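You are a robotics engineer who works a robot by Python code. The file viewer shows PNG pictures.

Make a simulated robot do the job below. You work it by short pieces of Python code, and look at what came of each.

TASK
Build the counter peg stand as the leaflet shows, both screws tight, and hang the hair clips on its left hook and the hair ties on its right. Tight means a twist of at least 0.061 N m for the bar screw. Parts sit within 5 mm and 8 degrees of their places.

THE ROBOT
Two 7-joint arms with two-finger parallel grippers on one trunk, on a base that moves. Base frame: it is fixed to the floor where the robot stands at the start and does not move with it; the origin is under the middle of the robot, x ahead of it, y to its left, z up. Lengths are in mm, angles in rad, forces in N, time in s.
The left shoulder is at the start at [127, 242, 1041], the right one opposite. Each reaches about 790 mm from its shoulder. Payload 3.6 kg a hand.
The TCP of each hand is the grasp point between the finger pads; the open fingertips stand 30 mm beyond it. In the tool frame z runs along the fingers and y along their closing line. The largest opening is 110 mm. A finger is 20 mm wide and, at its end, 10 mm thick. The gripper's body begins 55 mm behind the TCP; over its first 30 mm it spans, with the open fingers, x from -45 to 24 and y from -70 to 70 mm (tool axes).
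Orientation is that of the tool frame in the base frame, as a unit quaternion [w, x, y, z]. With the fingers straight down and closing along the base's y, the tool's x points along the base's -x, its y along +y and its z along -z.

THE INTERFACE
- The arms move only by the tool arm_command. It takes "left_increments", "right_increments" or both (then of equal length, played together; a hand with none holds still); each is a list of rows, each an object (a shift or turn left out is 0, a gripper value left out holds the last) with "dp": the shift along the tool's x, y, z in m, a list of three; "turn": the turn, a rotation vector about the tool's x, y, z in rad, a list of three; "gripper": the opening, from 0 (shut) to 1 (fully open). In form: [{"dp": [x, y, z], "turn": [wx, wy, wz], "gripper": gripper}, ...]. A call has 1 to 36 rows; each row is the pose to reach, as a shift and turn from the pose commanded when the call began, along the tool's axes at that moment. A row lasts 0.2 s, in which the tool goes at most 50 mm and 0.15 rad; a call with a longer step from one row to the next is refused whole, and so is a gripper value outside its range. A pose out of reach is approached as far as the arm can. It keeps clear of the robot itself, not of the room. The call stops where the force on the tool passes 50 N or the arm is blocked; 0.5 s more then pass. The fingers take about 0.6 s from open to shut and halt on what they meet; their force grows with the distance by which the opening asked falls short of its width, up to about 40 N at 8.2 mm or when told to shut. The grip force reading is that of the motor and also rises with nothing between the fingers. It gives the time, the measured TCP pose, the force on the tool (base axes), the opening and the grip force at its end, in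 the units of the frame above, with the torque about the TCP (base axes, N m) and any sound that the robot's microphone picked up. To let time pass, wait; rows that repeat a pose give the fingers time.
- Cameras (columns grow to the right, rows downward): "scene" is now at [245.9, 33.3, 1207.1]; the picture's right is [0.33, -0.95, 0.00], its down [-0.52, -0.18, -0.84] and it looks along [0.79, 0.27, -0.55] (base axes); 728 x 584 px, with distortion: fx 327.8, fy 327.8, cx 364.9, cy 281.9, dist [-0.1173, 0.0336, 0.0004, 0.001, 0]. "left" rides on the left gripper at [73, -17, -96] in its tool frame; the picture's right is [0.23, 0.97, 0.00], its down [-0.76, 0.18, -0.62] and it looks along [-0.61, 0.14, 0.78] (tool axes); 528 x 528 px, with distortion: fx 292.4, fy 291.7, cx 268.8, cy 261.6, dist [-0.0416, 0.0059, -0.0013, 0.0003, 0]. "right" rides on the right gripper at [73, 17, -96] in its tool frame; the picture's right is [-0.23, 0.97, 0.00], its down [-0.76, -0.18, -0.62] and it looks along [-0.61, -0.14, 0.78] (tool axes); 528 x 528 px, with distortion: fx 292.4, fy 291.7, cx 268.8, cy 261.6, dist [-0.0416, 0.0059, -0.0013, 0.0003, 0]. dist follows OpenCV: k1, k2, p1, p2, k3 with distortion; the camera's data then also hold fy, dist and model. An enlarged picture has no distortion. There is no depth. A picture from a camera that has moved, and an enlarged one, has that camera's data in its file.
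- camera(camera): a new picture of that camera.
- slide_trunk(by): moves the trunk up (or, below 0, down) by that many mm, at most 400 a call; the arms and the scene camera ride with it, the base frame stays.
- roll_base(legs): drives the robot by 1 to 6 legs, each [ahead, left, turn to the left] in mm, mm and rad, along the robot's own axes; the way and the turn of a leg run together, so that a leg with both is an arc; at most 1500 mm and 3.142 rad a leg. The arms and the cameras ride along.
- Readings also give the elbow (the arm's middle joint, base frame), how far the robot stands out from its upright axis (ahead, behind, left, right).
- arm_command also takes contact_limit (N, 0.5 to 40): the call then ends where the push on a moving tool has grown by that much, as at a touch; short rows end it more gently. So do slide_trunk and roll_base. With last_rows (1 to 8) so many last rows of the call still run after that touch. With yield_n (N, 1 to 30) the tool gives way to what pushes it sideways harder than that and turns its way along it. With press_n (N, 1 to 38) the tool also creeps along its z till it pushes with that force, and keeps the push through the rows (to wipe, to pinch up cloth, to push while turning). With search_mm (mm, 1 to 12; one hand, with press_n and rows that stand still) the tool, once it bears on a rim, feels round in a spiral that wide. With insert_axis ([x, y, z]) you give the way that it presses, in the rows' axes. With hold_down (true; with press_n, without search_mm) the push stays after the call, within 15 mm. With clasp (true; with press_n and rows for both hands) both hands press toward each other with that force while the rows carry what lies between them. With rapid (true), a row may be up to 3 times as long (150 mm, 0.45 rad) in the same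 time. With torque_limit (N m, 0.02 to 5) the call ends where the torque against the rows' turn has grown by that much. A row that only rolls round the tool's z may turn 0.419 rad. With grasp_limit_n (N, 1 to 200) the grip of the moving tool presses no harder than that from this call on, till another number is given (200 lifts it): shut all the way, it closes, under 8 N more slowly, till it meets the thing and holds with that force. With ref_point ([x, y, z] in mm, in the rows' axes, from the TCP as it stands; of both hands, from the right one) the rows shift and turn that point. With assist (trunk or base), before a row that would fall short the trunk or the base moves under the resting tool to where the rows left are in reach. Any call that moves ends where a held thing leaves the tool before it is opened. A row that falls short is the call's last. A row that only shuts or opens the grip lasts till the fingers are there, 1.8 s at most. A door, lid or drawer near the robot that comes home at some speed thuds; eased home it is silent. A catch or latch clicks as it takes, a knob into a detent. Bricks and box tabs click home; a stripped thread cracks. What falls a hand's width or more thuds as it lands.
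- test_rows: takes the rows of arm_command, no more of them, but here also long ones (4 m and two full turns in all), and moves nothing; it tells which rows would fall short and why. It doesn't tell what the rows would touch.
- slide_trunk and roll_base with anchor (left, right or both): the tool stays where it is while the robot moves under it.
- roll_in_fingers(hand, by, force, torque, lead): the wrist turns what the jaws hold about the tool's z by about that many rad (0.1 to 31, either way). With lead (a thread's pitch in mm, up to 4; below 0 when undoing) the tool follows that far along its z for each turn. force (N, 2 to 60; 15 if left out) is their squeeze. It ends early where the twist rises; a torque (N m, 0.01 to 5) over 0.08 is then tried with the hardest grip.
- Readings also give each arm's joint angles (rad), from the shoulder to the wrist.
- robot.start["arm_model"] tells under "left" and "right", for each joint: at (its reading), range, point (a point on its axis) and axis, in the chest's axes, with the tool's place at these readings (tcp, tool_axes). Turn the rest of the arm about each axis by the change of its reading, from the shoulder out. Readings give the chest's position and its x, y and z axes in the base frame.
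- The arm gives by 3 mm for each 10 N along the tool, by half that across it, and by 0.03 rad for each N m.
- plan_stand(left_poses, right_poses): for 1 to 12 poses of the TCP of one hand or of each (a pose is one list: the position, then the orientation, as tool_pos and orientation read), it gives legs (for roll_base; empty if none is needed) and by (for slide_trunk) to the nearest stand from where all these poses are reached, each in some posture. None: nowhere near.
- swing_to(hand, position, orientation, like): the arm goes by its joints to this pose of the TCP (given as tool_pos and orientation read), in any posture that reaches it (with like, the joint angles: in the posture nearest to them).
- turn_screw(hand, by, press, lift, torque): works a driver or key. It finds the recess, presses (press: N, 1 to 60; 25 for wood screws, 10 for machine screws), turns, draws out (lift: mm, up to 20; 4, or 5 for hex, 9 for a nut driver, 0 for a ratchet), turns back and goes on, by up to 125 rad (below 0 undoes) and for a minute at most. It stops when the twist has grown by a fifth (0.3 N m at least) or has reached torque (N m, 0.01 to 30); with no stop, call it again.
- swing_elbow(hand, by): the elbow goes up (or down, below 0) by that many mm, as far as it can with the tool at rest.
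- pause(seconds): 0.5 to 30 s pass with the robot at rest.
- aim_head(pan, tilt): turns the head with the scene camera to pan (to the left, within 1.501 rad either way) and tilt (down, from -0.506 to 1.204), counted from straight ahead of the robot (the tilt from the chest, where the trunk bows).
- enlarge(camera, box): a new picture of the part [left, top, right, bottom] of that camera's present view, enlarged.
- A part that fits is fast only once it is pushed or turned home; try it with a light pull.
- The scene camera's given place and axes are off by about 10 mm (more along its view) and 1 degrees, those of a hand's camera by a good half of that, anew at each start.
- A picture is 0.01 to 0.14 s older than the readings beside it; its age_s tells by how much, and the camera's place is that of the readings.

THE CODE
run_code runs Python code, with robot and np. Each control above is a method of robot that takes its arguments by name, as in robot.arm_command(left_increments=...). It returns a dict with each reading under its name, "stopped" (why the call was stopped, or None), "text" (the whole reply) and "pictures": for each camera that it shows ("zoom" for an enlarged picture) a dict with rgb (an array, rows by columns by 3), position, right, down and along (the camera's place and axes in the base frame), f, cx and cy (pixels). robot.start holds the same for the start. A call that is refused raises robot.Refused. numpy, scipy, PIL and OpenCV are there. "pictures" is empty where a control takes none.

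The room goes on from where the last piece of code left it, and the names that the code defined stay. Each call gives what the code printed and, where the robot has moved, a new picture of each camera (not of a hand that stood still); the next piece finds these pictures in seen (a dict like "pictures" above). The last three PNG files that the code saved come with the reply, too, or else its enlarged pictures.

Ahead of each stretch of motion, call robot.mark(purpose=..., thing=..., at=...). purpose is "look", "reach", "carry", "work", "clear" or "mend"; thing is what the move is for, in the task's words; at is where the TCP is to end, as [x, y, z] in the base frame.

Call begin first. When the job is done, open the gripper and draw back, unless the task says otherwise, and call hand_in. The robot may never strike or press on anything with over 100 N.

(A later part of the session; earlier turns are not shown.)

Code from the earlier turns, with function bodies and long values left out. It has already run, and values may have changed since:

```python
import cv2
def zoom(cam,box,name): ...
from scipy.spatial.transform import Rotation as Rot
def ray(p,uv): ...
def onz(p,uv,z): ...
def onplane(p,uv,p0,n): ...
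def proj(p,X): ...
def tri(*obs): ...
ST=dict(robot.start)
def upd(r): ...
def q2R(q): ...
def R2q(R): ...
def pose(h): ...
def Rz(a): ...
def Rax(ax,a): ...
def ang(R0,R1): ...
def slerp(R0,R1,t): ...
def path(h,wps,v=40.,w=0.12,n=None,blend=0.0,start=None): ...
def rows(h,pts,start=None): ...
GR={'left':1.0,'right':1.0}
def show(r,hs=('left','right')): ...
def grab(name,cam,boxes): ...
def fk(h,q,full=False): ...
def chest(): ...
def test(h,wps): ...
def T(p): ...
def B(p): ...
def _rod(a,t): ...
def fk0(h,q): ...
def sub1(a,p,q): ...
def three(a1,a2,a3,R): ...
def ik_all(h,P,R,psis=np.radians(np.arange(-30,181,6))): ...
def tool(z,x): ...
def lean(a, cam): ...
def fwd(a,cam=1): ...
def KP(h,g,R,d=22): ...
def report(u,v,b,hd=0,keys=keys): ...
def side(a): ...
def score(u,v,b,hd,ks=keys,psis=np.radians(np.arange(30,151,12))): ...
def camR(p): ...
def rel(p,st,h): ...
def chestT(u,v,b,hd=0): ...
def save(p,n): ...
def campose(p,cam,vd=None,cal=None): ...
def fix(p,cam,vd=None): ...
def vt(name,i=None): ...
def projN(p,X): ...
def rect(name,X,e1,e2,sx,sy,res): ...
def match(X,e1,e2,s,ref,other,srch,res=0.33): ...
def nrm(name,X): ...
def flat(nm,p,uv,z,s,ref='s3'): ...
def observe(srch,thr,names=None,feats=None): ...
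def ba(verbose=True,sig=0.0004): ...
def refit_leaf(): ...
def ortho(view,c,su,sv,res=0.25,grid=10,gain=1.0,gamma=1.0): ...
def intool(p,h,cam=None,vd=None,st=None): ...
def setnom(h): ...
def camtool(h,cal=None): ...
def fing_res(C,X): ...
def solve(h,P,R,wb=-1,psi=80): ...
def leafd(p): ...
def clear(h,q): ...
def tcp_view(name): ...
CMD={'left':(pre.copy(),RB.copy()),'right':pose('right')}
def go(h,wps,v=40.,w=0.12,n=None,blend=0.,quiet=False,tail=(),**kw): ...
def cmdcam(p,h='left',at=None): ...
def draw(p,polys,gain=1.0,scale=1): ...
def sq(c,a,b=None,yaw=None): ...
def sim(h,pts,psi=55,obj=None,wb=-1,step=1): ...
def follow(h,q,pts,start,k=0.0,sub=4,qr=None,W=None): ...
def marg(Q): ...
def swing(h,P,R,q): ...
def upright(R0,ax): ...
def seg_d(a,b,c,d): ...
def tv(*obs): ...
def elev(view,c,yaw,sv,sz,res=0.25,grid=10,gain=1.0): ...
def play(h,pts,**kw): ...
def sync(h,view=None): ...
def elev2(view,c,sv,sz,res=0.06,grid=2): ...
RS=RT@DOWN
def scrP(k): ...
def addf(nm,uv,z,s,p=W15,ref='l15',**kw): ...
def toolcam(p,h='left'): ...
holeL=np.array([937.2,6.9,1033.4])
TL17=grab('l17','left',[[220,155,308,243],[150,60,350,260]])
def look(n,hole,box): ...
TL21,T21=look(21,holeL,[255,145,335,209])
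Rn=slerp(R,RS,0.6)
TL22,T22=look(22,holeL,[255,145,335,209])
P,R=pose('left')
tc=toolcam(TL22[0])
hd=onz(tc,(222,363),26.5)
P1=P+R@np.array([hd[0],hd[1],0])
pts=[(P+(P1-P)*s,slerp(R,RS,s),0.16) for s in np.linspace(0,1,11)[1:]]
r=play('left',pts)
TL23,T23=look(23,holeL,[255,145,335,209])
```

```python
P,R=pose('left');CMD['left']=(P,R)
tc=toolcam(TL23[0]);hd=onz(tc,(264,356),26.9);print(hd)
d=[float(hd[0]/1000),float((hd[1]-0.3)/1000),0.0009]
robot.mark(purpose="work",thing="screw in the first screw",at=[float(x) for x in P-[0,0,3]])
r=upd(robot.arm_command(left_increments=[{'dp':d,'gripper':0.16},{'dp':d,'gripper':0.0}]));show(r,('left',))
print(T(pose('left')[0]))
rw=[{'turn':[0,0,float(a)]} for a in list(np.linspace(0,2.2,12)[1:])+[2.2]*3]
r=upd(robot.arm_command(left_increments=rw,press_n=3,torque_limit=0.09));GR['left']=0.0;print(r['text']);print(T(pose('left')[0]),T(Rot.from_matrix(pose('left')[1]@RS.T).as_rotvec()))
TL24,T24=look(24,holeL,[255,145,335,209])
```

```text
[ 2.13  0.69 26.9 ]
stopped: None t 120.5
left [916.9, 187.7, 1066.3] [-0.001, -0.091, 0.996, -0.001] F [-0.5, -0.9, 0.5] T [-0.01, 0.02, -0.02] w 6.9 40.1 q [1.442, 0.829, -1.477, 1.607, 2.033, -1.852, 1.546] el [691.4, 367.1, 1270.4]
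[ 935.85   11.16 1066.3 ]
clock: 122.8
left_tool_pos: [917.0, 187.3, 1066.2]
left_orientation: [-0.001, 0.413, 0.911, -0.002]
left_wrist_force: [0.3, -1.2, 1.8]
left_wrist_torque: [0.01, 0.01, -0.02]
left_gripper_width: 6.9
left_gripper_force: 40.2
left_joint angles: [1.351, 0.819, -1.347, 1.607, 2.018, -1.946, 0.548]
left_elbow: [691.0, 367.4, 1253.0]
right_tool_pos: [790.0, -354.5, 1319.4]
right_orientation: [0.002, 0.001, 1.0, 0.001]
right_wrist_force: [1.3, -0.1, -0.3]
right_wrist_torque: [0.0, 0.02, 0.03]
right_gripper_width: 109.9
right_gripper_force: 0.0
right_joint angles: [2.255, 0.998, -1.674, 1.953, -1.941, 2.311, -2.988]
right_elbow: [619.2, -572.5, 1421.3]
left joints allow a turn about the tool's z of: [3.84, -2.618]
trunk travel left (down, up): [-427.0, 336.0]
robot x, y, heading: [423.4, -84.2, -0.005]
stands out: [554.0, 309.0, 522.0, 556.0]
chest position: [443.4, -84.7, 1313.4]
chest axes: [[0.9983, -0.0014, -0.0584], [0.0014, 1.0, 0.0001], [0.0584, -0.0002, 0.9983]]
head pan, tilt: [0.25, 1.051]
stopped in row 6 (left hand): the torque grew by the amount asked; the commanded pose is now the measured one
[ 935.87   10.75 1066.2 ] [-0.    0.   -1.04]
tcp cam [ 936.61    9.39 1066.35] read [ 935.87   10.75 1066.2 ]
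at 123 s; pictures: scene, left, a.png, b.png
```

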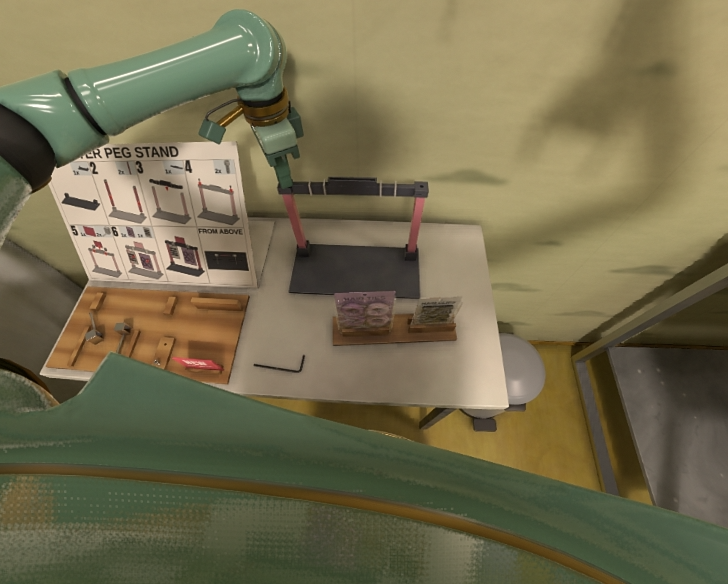

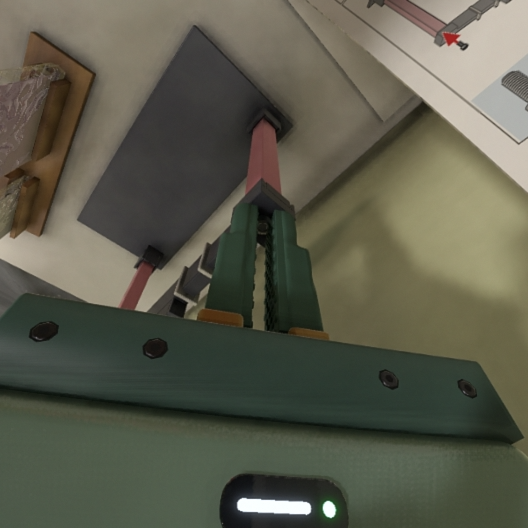

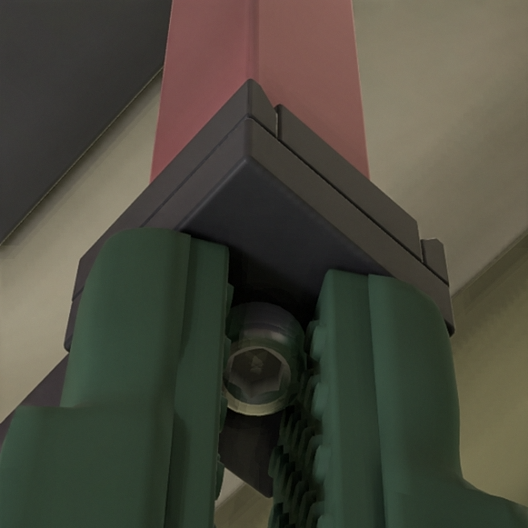

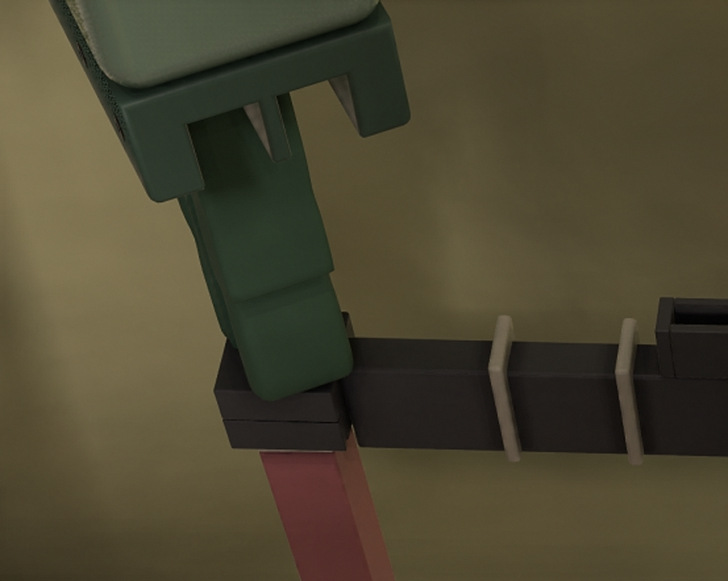

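```python
rw=[{'turn':[0,0,float(a)],'gripper':0.0} for a in list(np.linspace(0,1.15,7)[1:])+[1.15]*2]
r=upd(robot.arm_command(left_increments=rw,press_n=3,grasp_limit_n=15));show(r,('left',));print(r['text'].split('head pan')[1]);print(T(pose('left')[0]),T(Rot.from_matrix(pose('left')[1]@RS.T).as_rotvec()))
TL25,T25=look(25,holeL,[255,145,335,209])
for i in range(3):
    r=robot.camera(camera='left');print({k:v for k,v in r.items() if 'left_wrist' in k})
```

```text
stopped: None t 124.7
left [917.1, 187.3, 1066.4] [0.001, 0.842, 0.54, -0.001] F [0.1, 0.4, 2.6] T [-0.01, 0.03, 0.02] w 6.9 17.8 q [1.253, 0.796, -1.203, 1.604, 2.009, -2.054, -0.564] el [689.3, 361.1, 1236.2]
, tilt: [0.25, 1.051]
[ 935.97   10.73 1066.4 ] [-0.   -0.   -2.19]
tcp cam [ 936.88   10.77 1066.83] read [ 935.97   10.73 1066.4 ]
{}
{}
{}
at 125 s; pictures: scene, left, a.png, b.png
```

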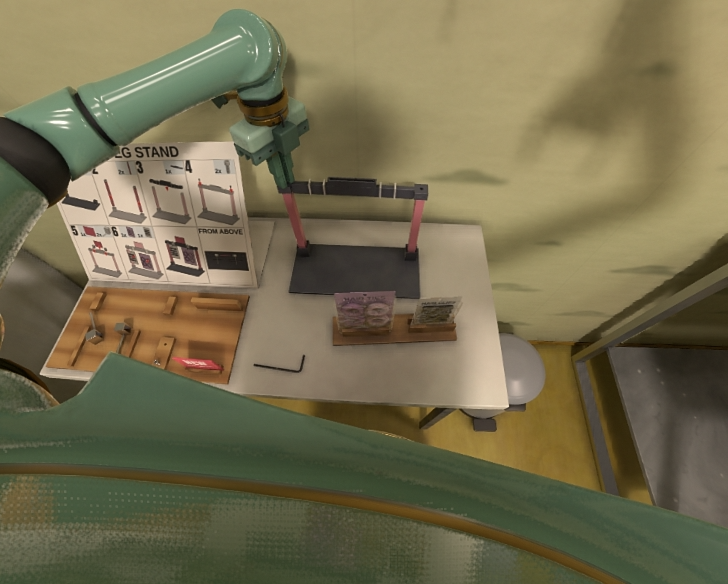

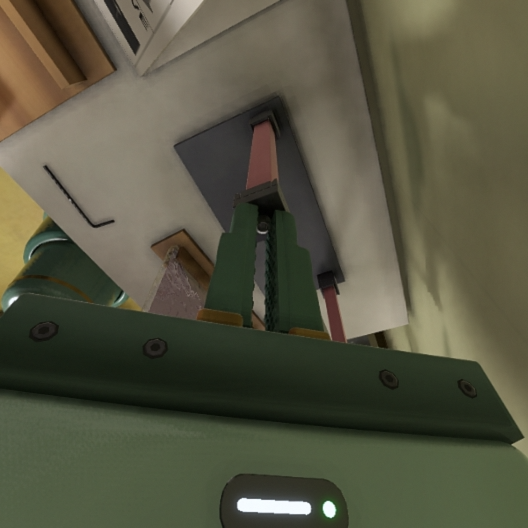

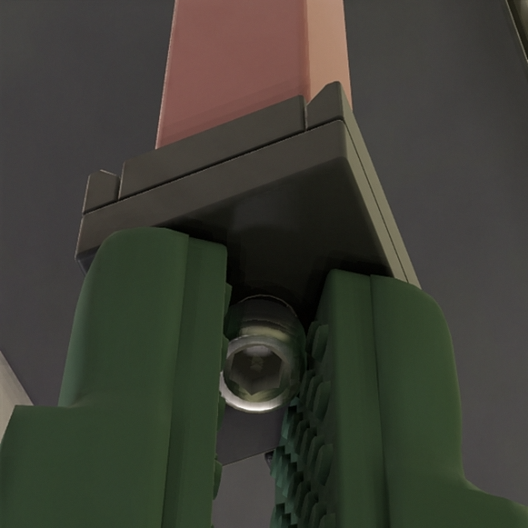

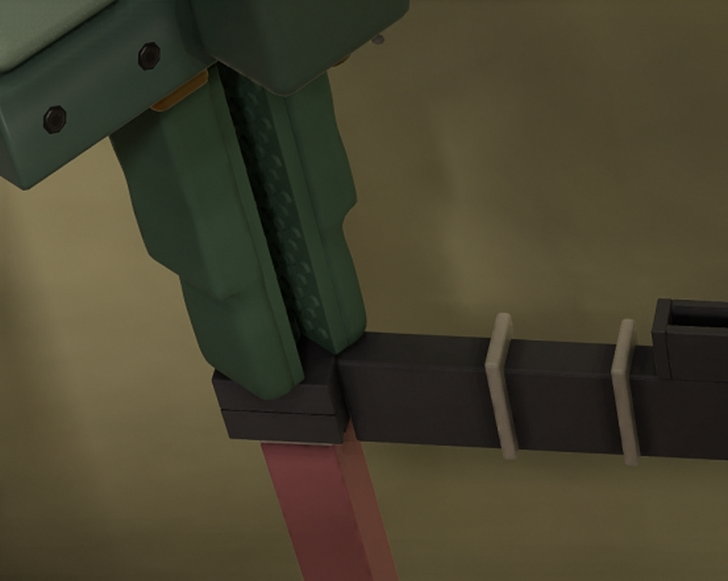

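```python
print({k:v for k,v in ST.items() if not k.startswith(('left_','right_','arm_model','pictures','text'))})
def crop(p,box,s,g=2.0):
    return np.clip(cv2.resize(p['rgb'][box[1]:box[3],box[0]:box[2]],None,fx=s,fy=s,interpolation=cv2.INTER_CUBIC)*g,0,255).astype(np.uint8)
save(np.hstack([crop(p,(180,220,350,450),3,2.5) for p in(TL17[0],)]+[crop(p,(180,220,350,450),3,2.5) for p in(TL21[0],TL23[0])]),'a.png')
z1_=zoom('scene',[270,165,330,213],'b.png');z2_=zoom('scene',[390,165,450,213],'c.png');save(np.clip(np.hstack([z1_['rgb'],z2_['rgb']])*1.8,0,255).astype(np.uint8),'b.png')
z=zoom('right',[440,140,528,228],'c.png')
```

```text
{'stopped': None, 'clock': 124.7, 'trunk travel left (down, up)': [-427.0, 336.0], 'robot x, y, heading': [423.4, -84.2, -0.005], 'stands out': [557.0, 309.0, 520.0, 556.0], 'chest position': [443.0, -84.7, 1313.5], 'chest axes': [[0.9983, -0.0014, -0.0581], [0.0014, 1.0, 0.0002], [0.0581, -0.0003, 0.9983]], 'head pan, tilt': [0.25, 1.051], "right joints allow a turn about the tool's z of": [6.109, -0.175], "left joints allow a turn about the tool's z of": [2.793, -3.665], 'stopped in row 12 (left hand)': "the force on the tool changed by as much as was asked; the commanded pose now lies on the row's line, as far along as the tool got", 'stopped in row 10 (left hand)': "the force on the tool changed by as much as was asked; the commanded pose now lies on the row's line, as far along as the tool got", 'stopped in row 11 (left hand)': "the force on the tool changed by as much as was asked; the commanded pose now lies on the row's line, as far along as the tool got", 'fingers rolled': 8.046, 'strokes': 6, 'stopped in row 6 (left hand)': 'the torque grew by the amount asked; the commanded pose is now the measured one'}
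at 125 s; pictures: a.png, b.png, c.png
```

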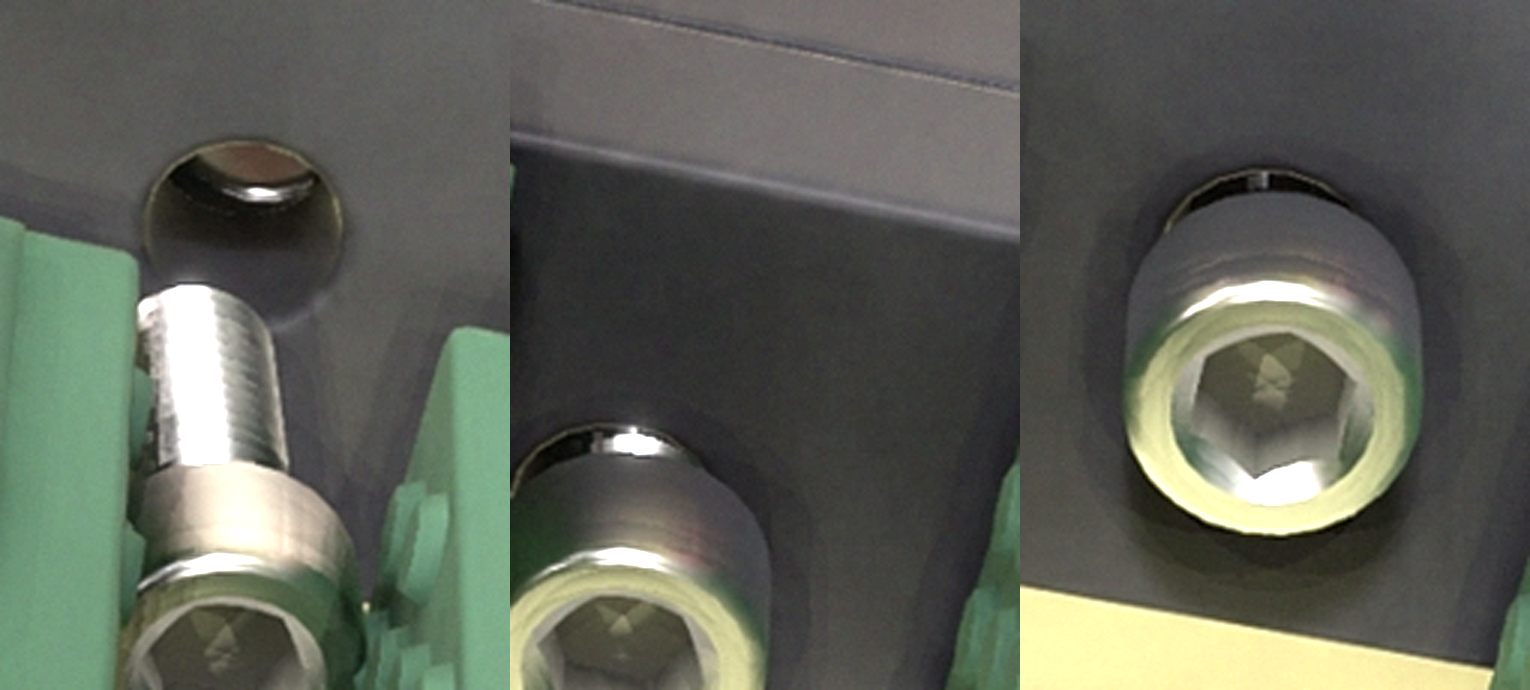

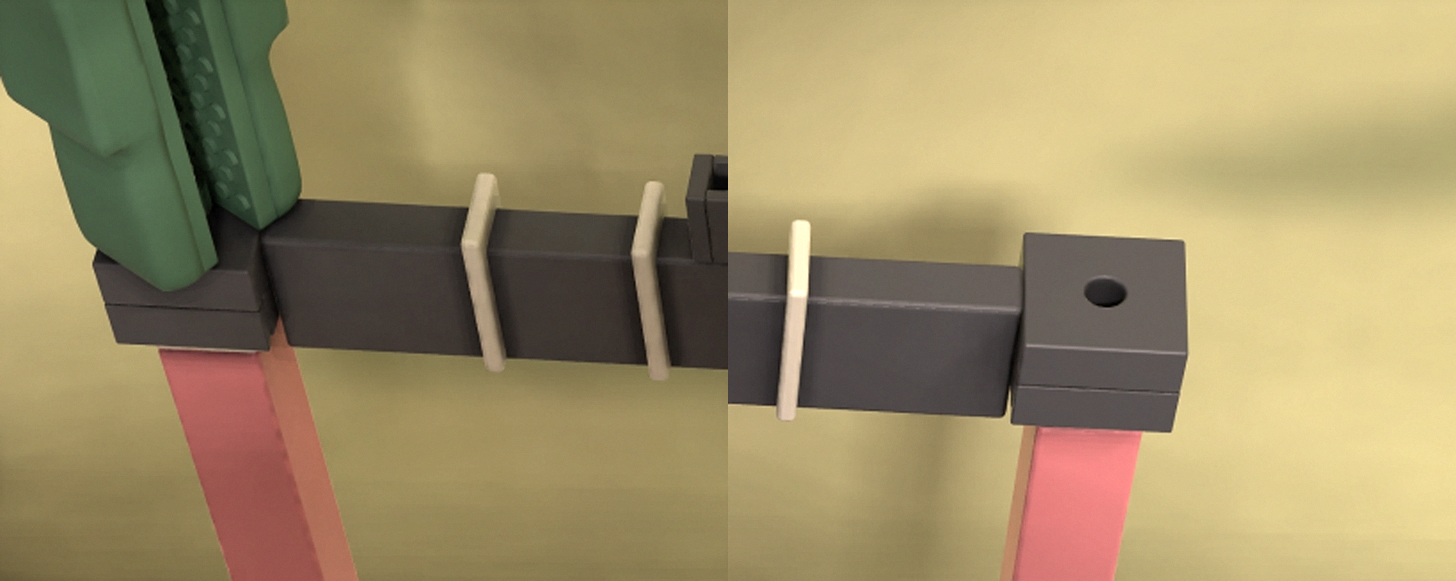

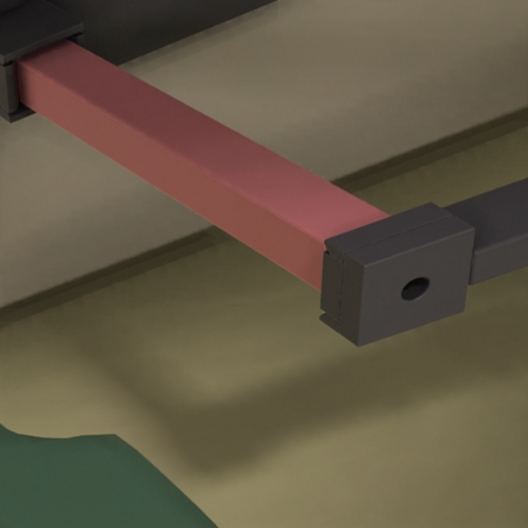

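```python
def strokes(h,a0,seq,shift=(0,0,0),gopen=0.15,**kw):
    """seq of (angle about tool z from RS, dz down in mm, gripper); rows from the present commanded pose, which stands at angle a0"""
    R=pose(h)[1];s=R.T@B(shift)
    rw=[{'dp':[float(s[0]/1000),float(s[1]/1000),float((s[2]+dz)/1000)],'turn':[0,0,float(a-a0)],'gripper':float(g)} for a,dz,g in seq]
    r=upd(robot.arm_command(**{h+'_increments':rw},**kw));GR[h]=seq[-1][2];CMD[h]=pose(h);show(r,(h,))
    print([l for l in r['text'].split('\n') if not any(l.startswith(k) for k in('clock','left','right','trunk travel','robot x','stands out','chest','head pan'))],T(pose(h)[0]),T(Rot.from_matrix(pose(h)[1]@RS.T).as_rotvec()));return r
def sweep(a,b,z0,z1,g):
    n=int(np.ceil(abs(b-a)/0.41));return [(a+(b-a)*s,z0+(z1-z0)*s,g) for s in np.arange(1,n+1)/n]
O=0.15
seq=[(2.19,-0.5,0.0),(2.19,-0.5,O)]+sweep(2.19,-1.0,-0.5,-0.5,O)+[(-1.0,-0.5,0.0),(-1.0,1.3,0.0)]+sweep(-1.0,2.2,1.3,1.7,0.0)+[(2.2,-0.1,0.0),(2.2,-0.1,O)]
r=strokes('left',2.19,seq,shift=(0,-3.0,0),grasp_limit_n=25)
seq=sweep(2.2,-1.0,0,0,O)+[(-1.0,0,0.0),(-1.0,1.8,0.0)]+sweep(-1.0,2.2,1.8,2.2,0.0)+[(2.2,0.4,0.0),(2.2,0.4,O)]+sweep(2.2,0,0.4,0.4,O)
r=strokes('left',2.2,seq)
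TL26,T26=look(26,holeL,[255,145,335,209])
save(np.hstack([ortho(v,[940,7,1033.4],20,20,0.06,5,gain=2.6) for v in('l26','s26')]),'c.png')
```

```text
stopped: None t 130.6
left [917.1, 184.1, 1066.2] [0.0, 0.845, 0.535, -0.001] F [-0.1, 0.3, 0.5] T [0.02, 0.02, -0.01] w 16.8 0.0 q [1.274, 0.796, -1.234, 1.604, 2.012, -2.035, -0.576] el [690.1, 361.0, 1239.7]
[] [ 935.37    7.58 1066.2 ] [-0.   0.  -2.2]
stopped: None t 137.0
left [916.3, 183.6, 1066.3] [-0.001, -0.095, 0.996, -0.001] F [-2.6, 0.4, 7.2] T [-0.08, 0.08, -0.04] w 16.5 0.0 q [1.471, 0.822, -1.525, 1.602, 2.037, -1.82, 1.545] el [695.4, 365.4, 1280.3]
[] [ 934.48    7.24 1066.3 ] [-0.  0.  0.]
tcp cam [ 934.63    6.14 1066.53] read [ 934.48    7.24 1066.3 ]
at 137 s; pictures: scene, left, a.png, b.png, c.png
```

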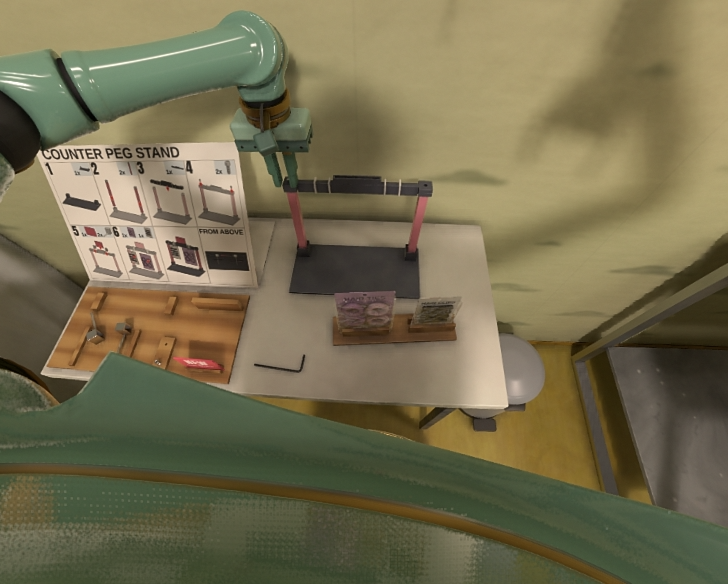

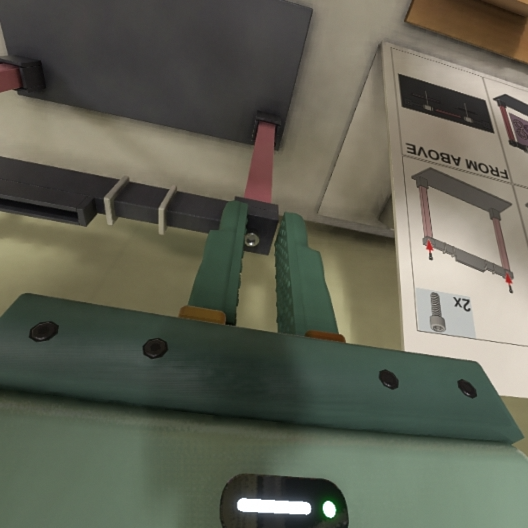

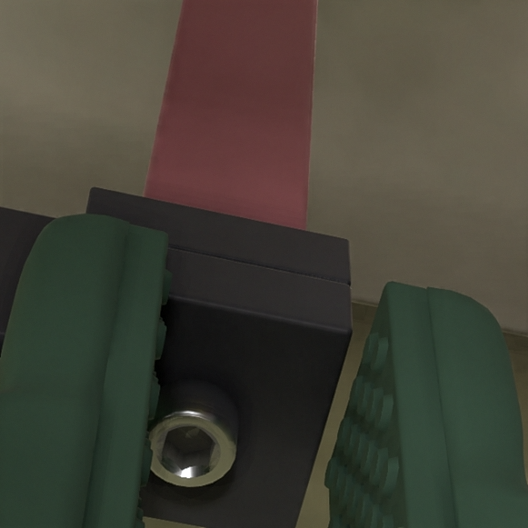

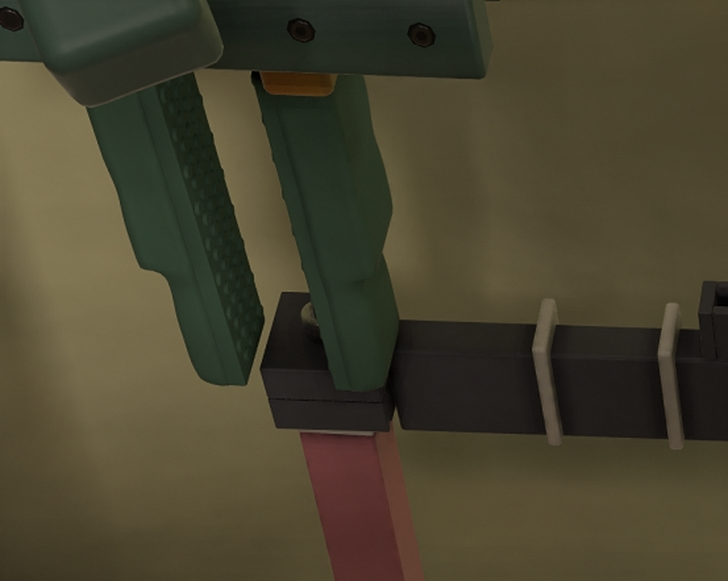

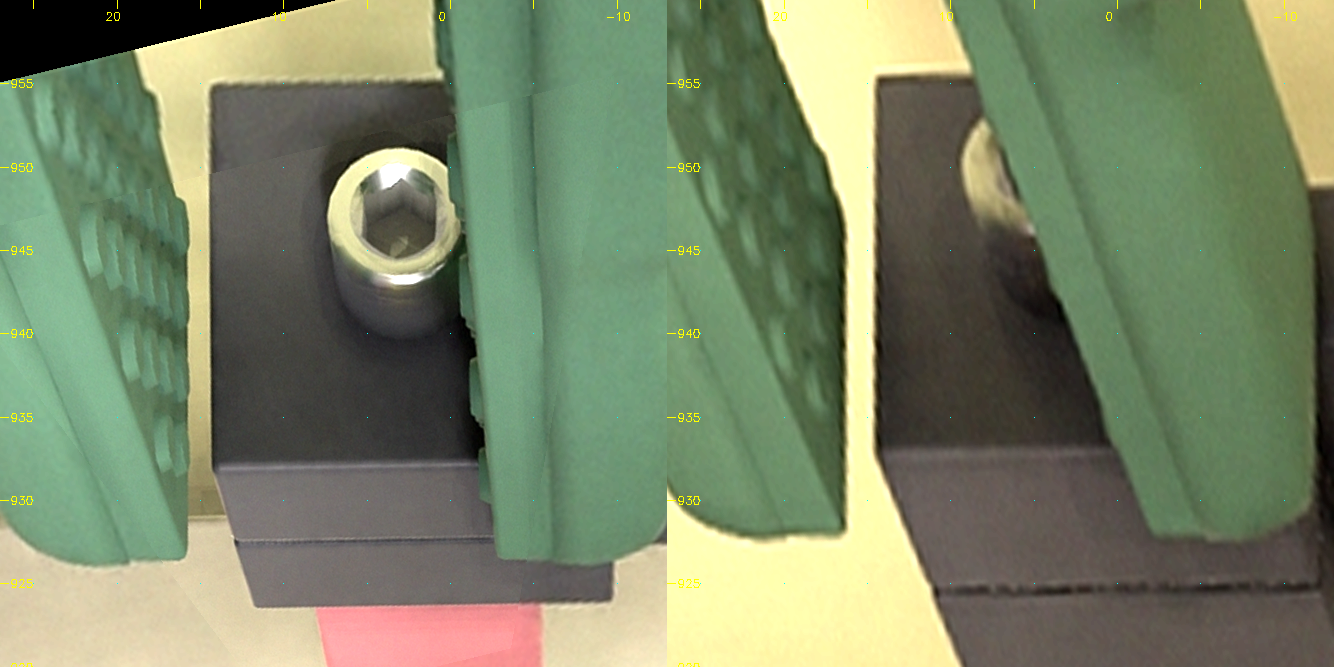

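```python
r=strokes('left',0,[(0,-3.3,O),(0,-3.3,O)])
TL27,T27=look(27,holeL,[255,145,335,209])
save(np.hstack([ortho(v,[940,7,1036],20,20,0.06,5,gain=2.6) for v in('l27','s27')]),'c.png')
for v in('l27','s27'): print(v,T(vt(v,0)['position']))
```

```text
stopped: None t 137.8
left [918.8, 183.8, 1068.4] [-0.001, -0.096, 0.995, -0.001] F [0.5, -0.3, -0.9] T [0.03, 0.02, 0.01] w 17.2 0.0 q [1.475, 0.822, -1.525, 1.6, 2.042, -1.826, 1.548] el [694.6, 365.2, 1279.1]
[] [ 936.98    6.97 1068.4 ] [-0.  0.  0.]
tcp cam [ 936.31    7.36 1069.55] read [ 936.98    6.97 1068.4 ]
l27 [ 861.74   -7.41 1166.91]
s27 [ 509.91 -165.25 1435.73]
at 138 s; pictures: scene, a.png, b.png, c.png
```

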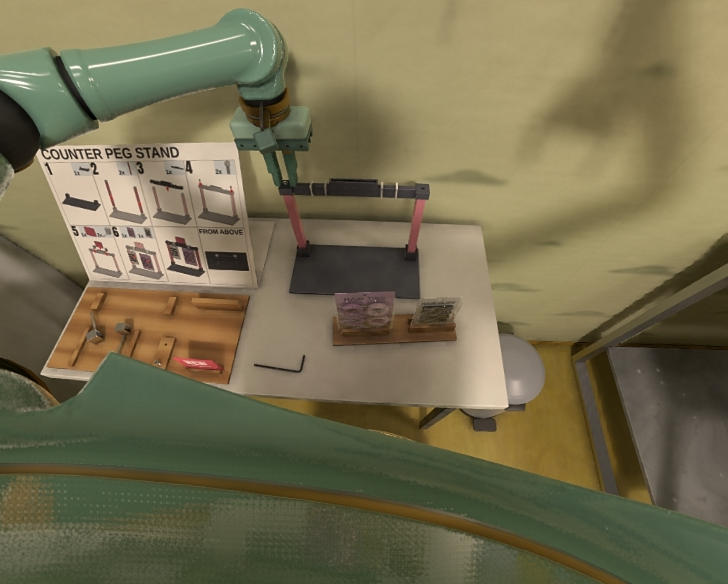

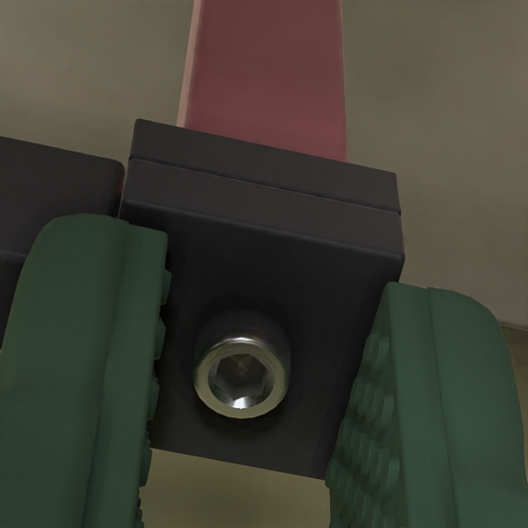

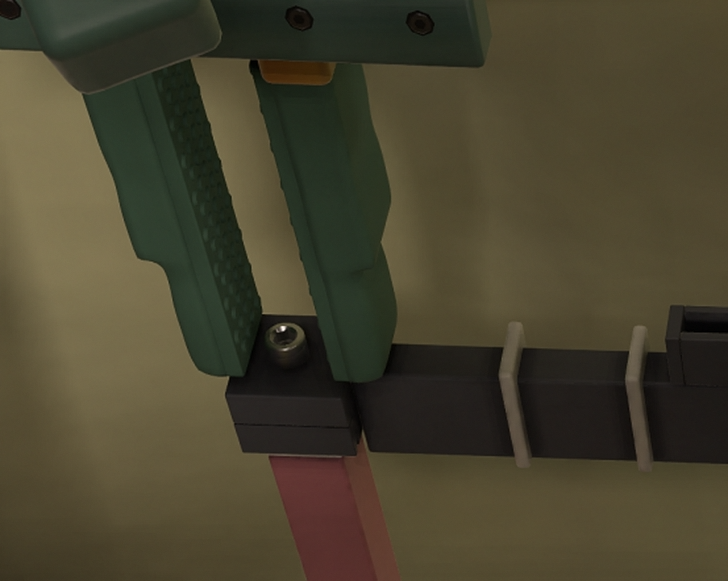

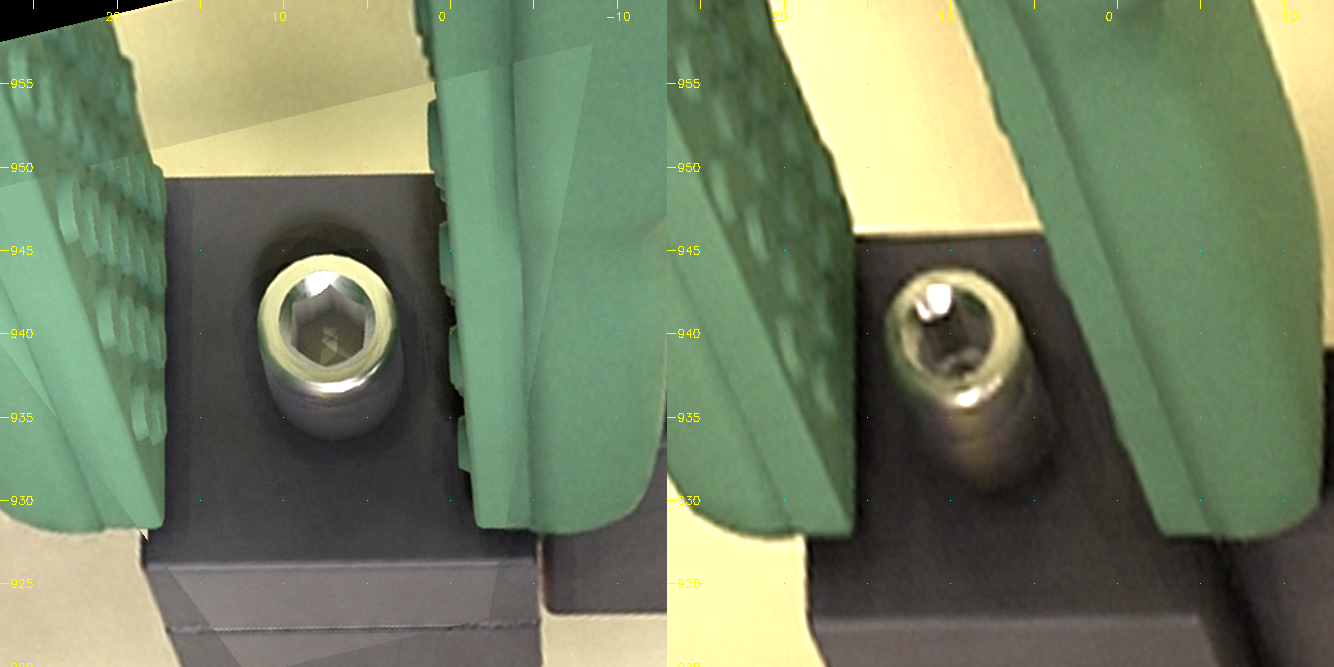

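```python
tc=toolcam(TL27[0]);hd=onz(tc,(241,378),28.5);print(hd)
sh=T(pose('left')[1]@np.array([hd[0],hd[1]-0.2,0]))
r=strokes('left',0,[(0,1.9,O),(0,1.9,O)],shift=(sh[0],sh[1],0),grasp_limit_n=200)
r=upd(robot.roll_in_fingers(hand='left',by=6.3,lead=0.8,force=15,torque=0.1));print(r['text']);print(T(pose('left')[0]),T(Rot.from_matrix(pose('left')[1]@RS.T).as_rotvec()))
TL28,T28=look(28,holeL,[255,145,335,209])
```

```text
[-1.35 -0.5  28.5 ]
stopped: None t 138.8
left [918.9, 182.8, 1066.5] [-0.001, -0.095, 0.996, -0.001] F [-0.4, 0.3, 0.4] T [0.0, 0.01, -0.02] w 17.2 0.0 q [1.471, 0.817, -1.524, 1.595, 2.037, -1.822, 1.543] el [696.1, 366.3, 1279.0]
[] [ 936.89    5.97 1066.5 ] [-0.  0.  0.]
clock: 166.7
left_tool_pos: [917.8, 185.7, 1067.3]
left_orientation: [-0.003, 0.16, 0.987, -0.002]
left_wrist_force: [-0.9, -0.9, 0.0]
left_mean force: [0.19, 0.02, -0.27]
left_wrist_torque: [0.02, 0.0, 0.03]
left_gripper_width: 13.8
left_gripper_force: 0.1
left_joint angles: [1.342, 0.806, -1.335, 1.593, 2.019, -1.957, 1.082]
left_elbow: [689.0, 361.7, 1256.8]
right_tool_pos: [792.0, -354.2, 1320.2]
right_orientation: [0.002, 0.001, 1.0, 0.001]
right_wrist_force: [-0.2, -1.1, 0.9]
right_mean force: [0.03, 0.23, 0.0]
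right_wrist_torque: [-0.01, -0.01, -0.04]
right_gripper_width: 109.9
right_gripper_force: 0.1
right_joint angles: [2.25, 1.0, -1.674, 1.957, -1.941, 2.306, -2.985]
right_elbow: [617.2, -570.0, 1426.1]
trunk travel left (down, up): [-429.0, 335.0]
robot x, y, heading: [423.4, -84.2, -0.005]
stands out: [550.0, 309.0, 519.0, 556.0]
chest position: [442.6, -83.7, 1315.0]
chest axes: [[0.9983, -0.0014, -0.0576], [0.0014, 1.0, 0.0], [0.0576, -0.0001, 0.9983]]
head pan, tilt: [0.25, 1.051]
fingers rolled: 6.301
strokes: 5
[ 936.35    9.02 1067.3 ] [-0.    0.01 -0.51]
tcp cam [ 937.4     7.41 1067.59] read [ 936.35    9.02 1067.3 ]
at 167 s; pictures: scene, left, a.png, b.png
```

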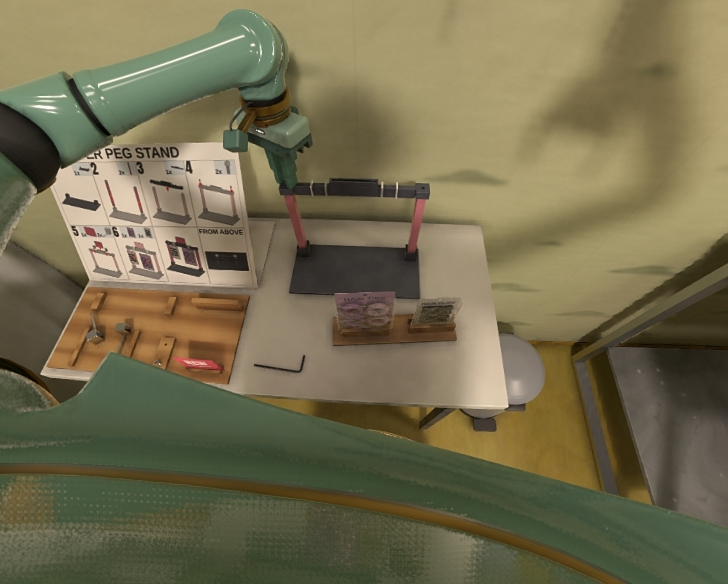

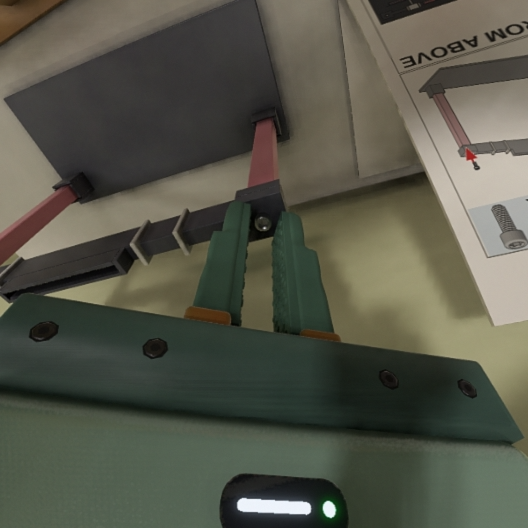

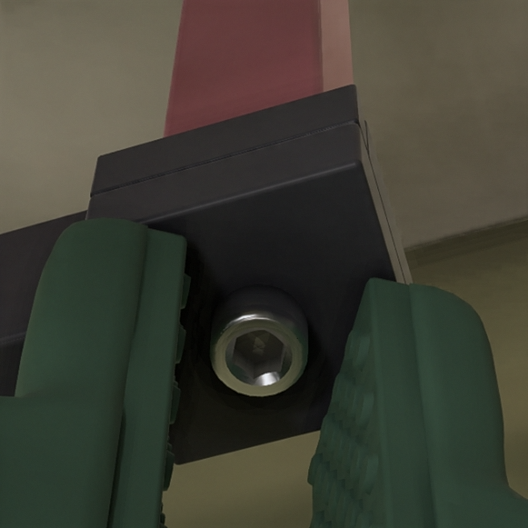

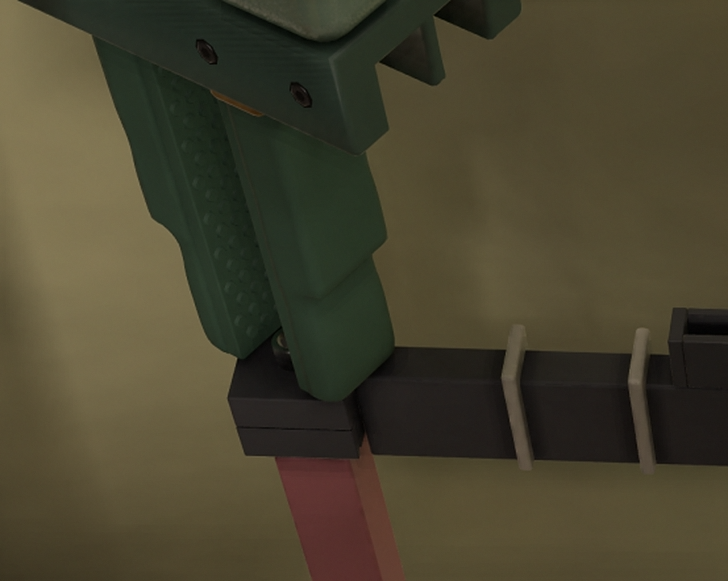

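```python
save(np.hstack([ortho(v,[938,7,1035],18,18,0.05,5,gain=3) for v in('l27','l28')]),'a.png')
for v in('l27','l28'): print(v,T(vt(v,0)['position']))
```

```text
l27 [ 861.74   -7.41 1166.91]
l28 [ 865.16   31.27 1164.9 ]
at 167 s; pictures: a.png
```

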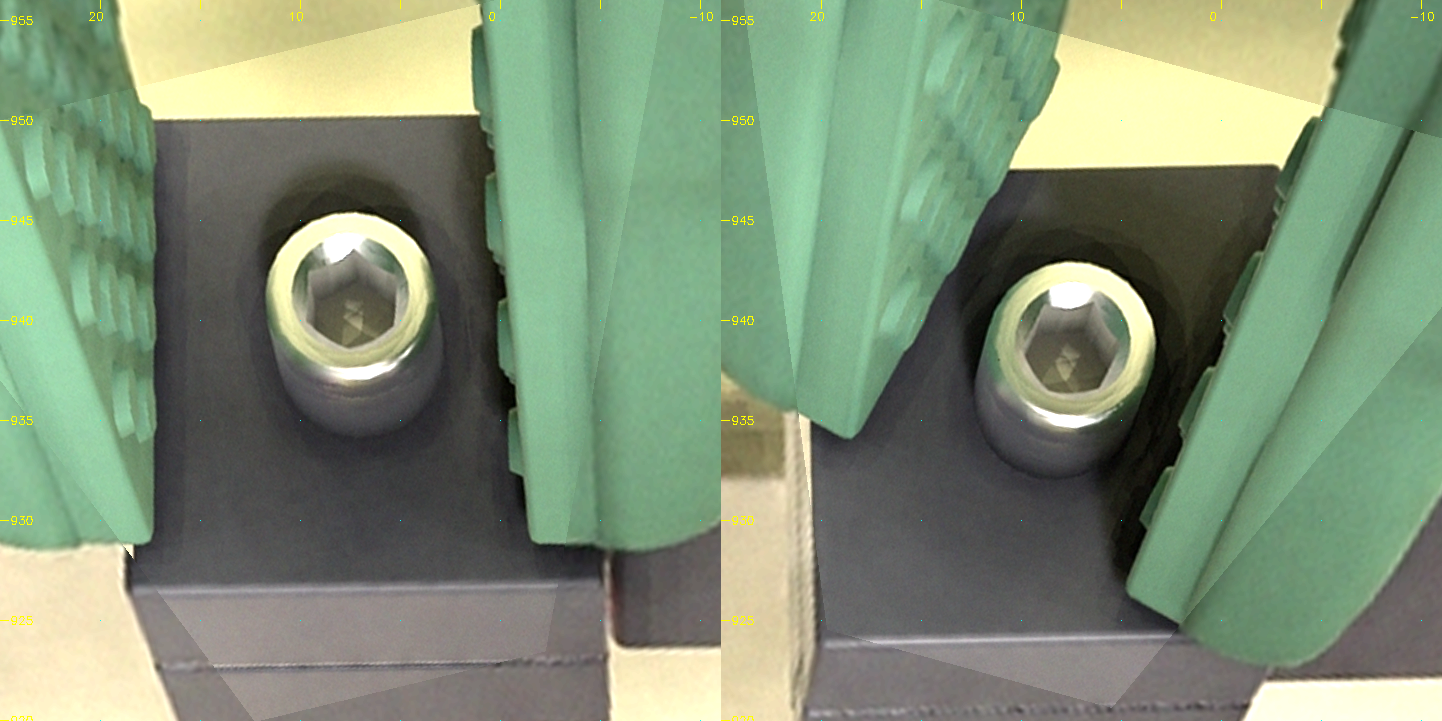

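```python
tc=toolcam(TL28[0]);hd=onz(tc,(258,355),26.8);print(hd)
sh=T(pose('left')[1]@np.array([hd[0],hd[1]-0.2,0]))
r=strokes('left',0,[(0,0.7,0.125),(0,0.7,0.0),(0,0.7,0.0)],shift=(sh[0],sh[1],0))
a0=zoom('left',[240,200,290,250],'x.png')
r=strokes('left',0,[(a,0,0.0) for a in np.arange(1,9)*0.06],torque_limit=0.16)
a1=zoom('left',[240,200,290,250],'x.png')
save(np.clip(np.hstack([a0['rgb'],a1['rgb']])*2.2,0,255).astype(np.uint8),'x.png')
```

```text
[ 2.17  0.18 26.8 ]
stopped: None t 167.6
left [917.0, 185.7, 1066.3] [0.0, 0.159, 0.987, -0.001] F [0.4, -0.1, 0.6] T [0.02, -0.04, -0.02] w 6.6 40.1 q [1.339, 0.815, -1.335, 1.607, 2.012, -1.951, 1.086] el [689.0, 365.7, 1253.9]
[] [ 935.57    9.17 1066.3 ] [-0.    0.   -0.51]
stopped: None t 169.7
left [916.5, 185.5, 1066.3] [0.0, 0.389, 0.921, -0.002] F [-0.4, -1.6, 1.3] T [-0.04, -0.04, 0.06] w 6.6 40.0 q [1.299, 0.81, -1.276, 1.611, 2.009, -1.993, 0.623] el [687.3, 363.2, 1247.2]
[] [ 935.04    9.07 1066.3 ] [-0.    0.   -0.99]
at 170 s; pictures: scene, left, x.png
```

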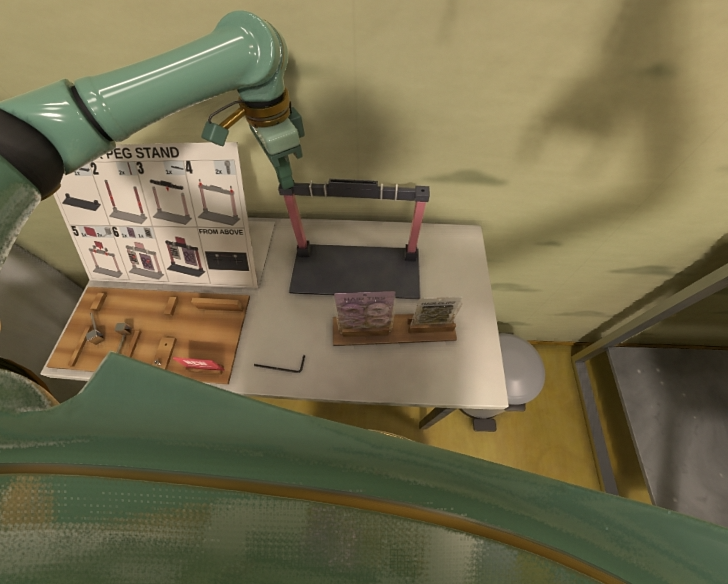

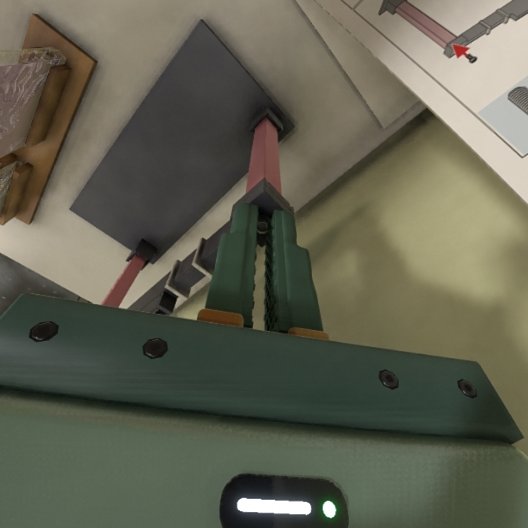

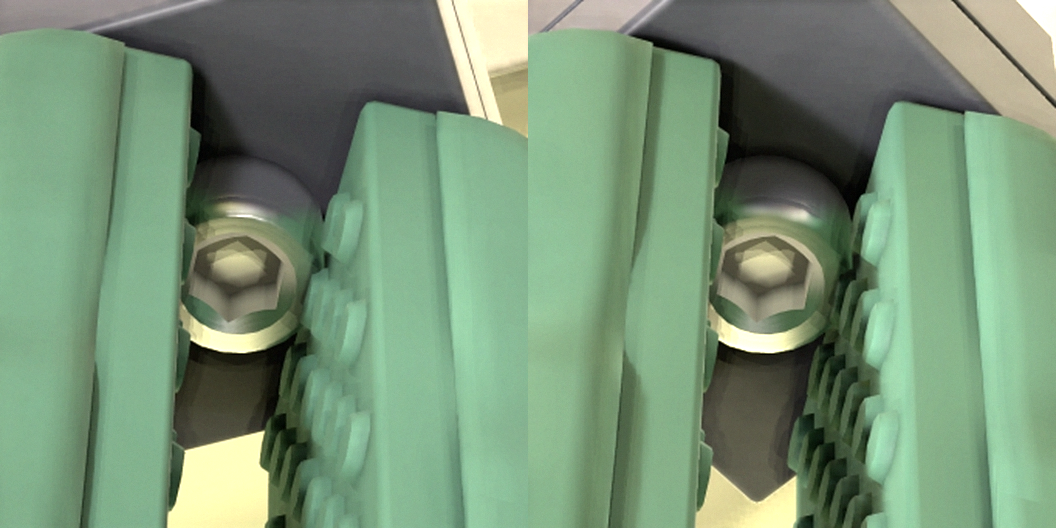

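```python
def twist(n=4):
    v=[]
    for i in range(n):
        r=upd(robot.pause(seconds=0.5));v.append(r['left_wrist_torque'][2])
    print('twist',v,np.mean(v).round(3),'mean F',r.get('left_mean force'),[k for k in r if 'mean' in k or 'sound' in k]);return np.mean(v)
r=strokes('left',0,[(a,0,0.0) for a in np.arange(1,8)*0.06],torque_limit=0.12)
a2=zoom('left',[240,200,290,250],'x.png')
twist(3)
save(np.clip(np.hstack([a1['rgb'],a2['rgb']])*2.2,0,255).astype(np.uint8),'x.png')
```

```text
stopped: None t 171.3
left [917.0, 185.6, 1066.3] [0.002, 0.57, 0.821, -0.001] F [0.7, -1.7, 1.2] T [-0.03, -0.01, 0.07] w 6.6 39.7 q [1.264, 0.801, -1.223, 1.609, 2.002, -2.03, 0.22] el [685.1, 365.7, 1239.1]
[] [ 935.55    9.08 1066.3 ] [-0.  -0.  -1.4]
twist [0.04, 0.01, 0.04] 0.03 mean F [0.11, -1.49, 1.04] ['left_mean force', 'right_mean force']
at 173 s; pictures: scene, left, x.png
```

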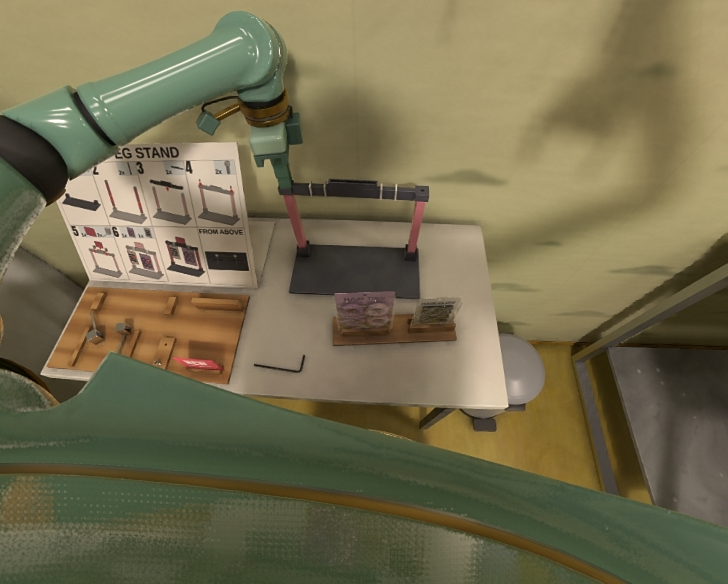

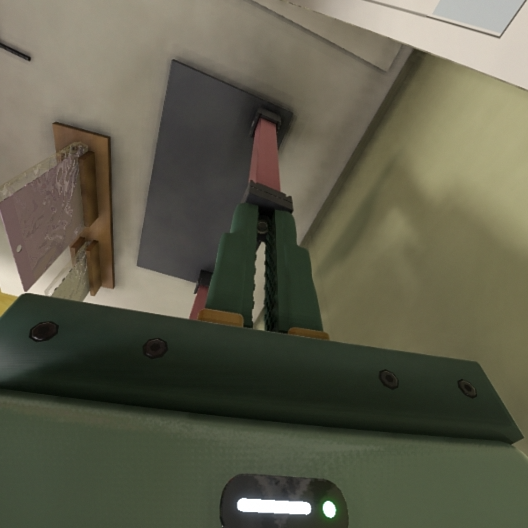

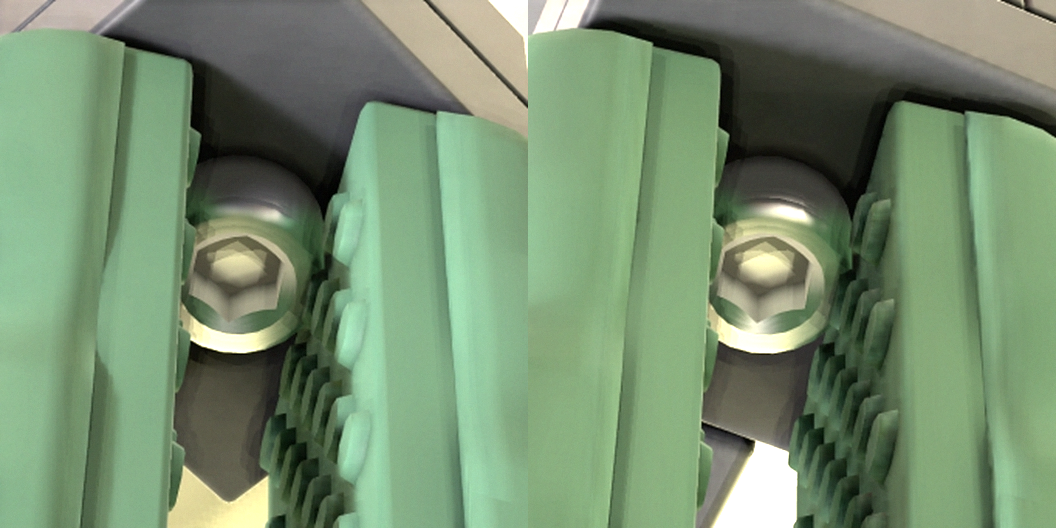

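```python
r=strokes('left',0,[(a,0.1*a,0.0) for a in np.arange(1,11)*0.09],torque_limit=0.11)
a3=zoom('left',[240,200,290,250],'x.png')
twist(2)
save(np.clip(np.hstack([a2['rgb'],a3['rgb']])*2.2,0,255).astype(np.uint8),'x.png')
```

```text
stopped: None t 176.1
left [917.0, 185.8, 1066.2] [0.001, 0.873, 0.489, 0.0] F [-0.6, 0.0, -0.2] T [0.0, 0.0, 0.05] w 7.2 40.0 q [1.192, 0.778, -1.115, 1.609, 1.997, -2.121, -0.651] el [684.9, 356.4, 1226.4]
[] [ 935.59    9.27 1066.2 ] [-0.   -0.   -2.31]
twist [0.01, 0.01] 0.01 mean F [-0.08, 0.03, 0.24] ['left_mean force', 'right_mean force']
at 177 s; pictures: scene, left, x.png
```

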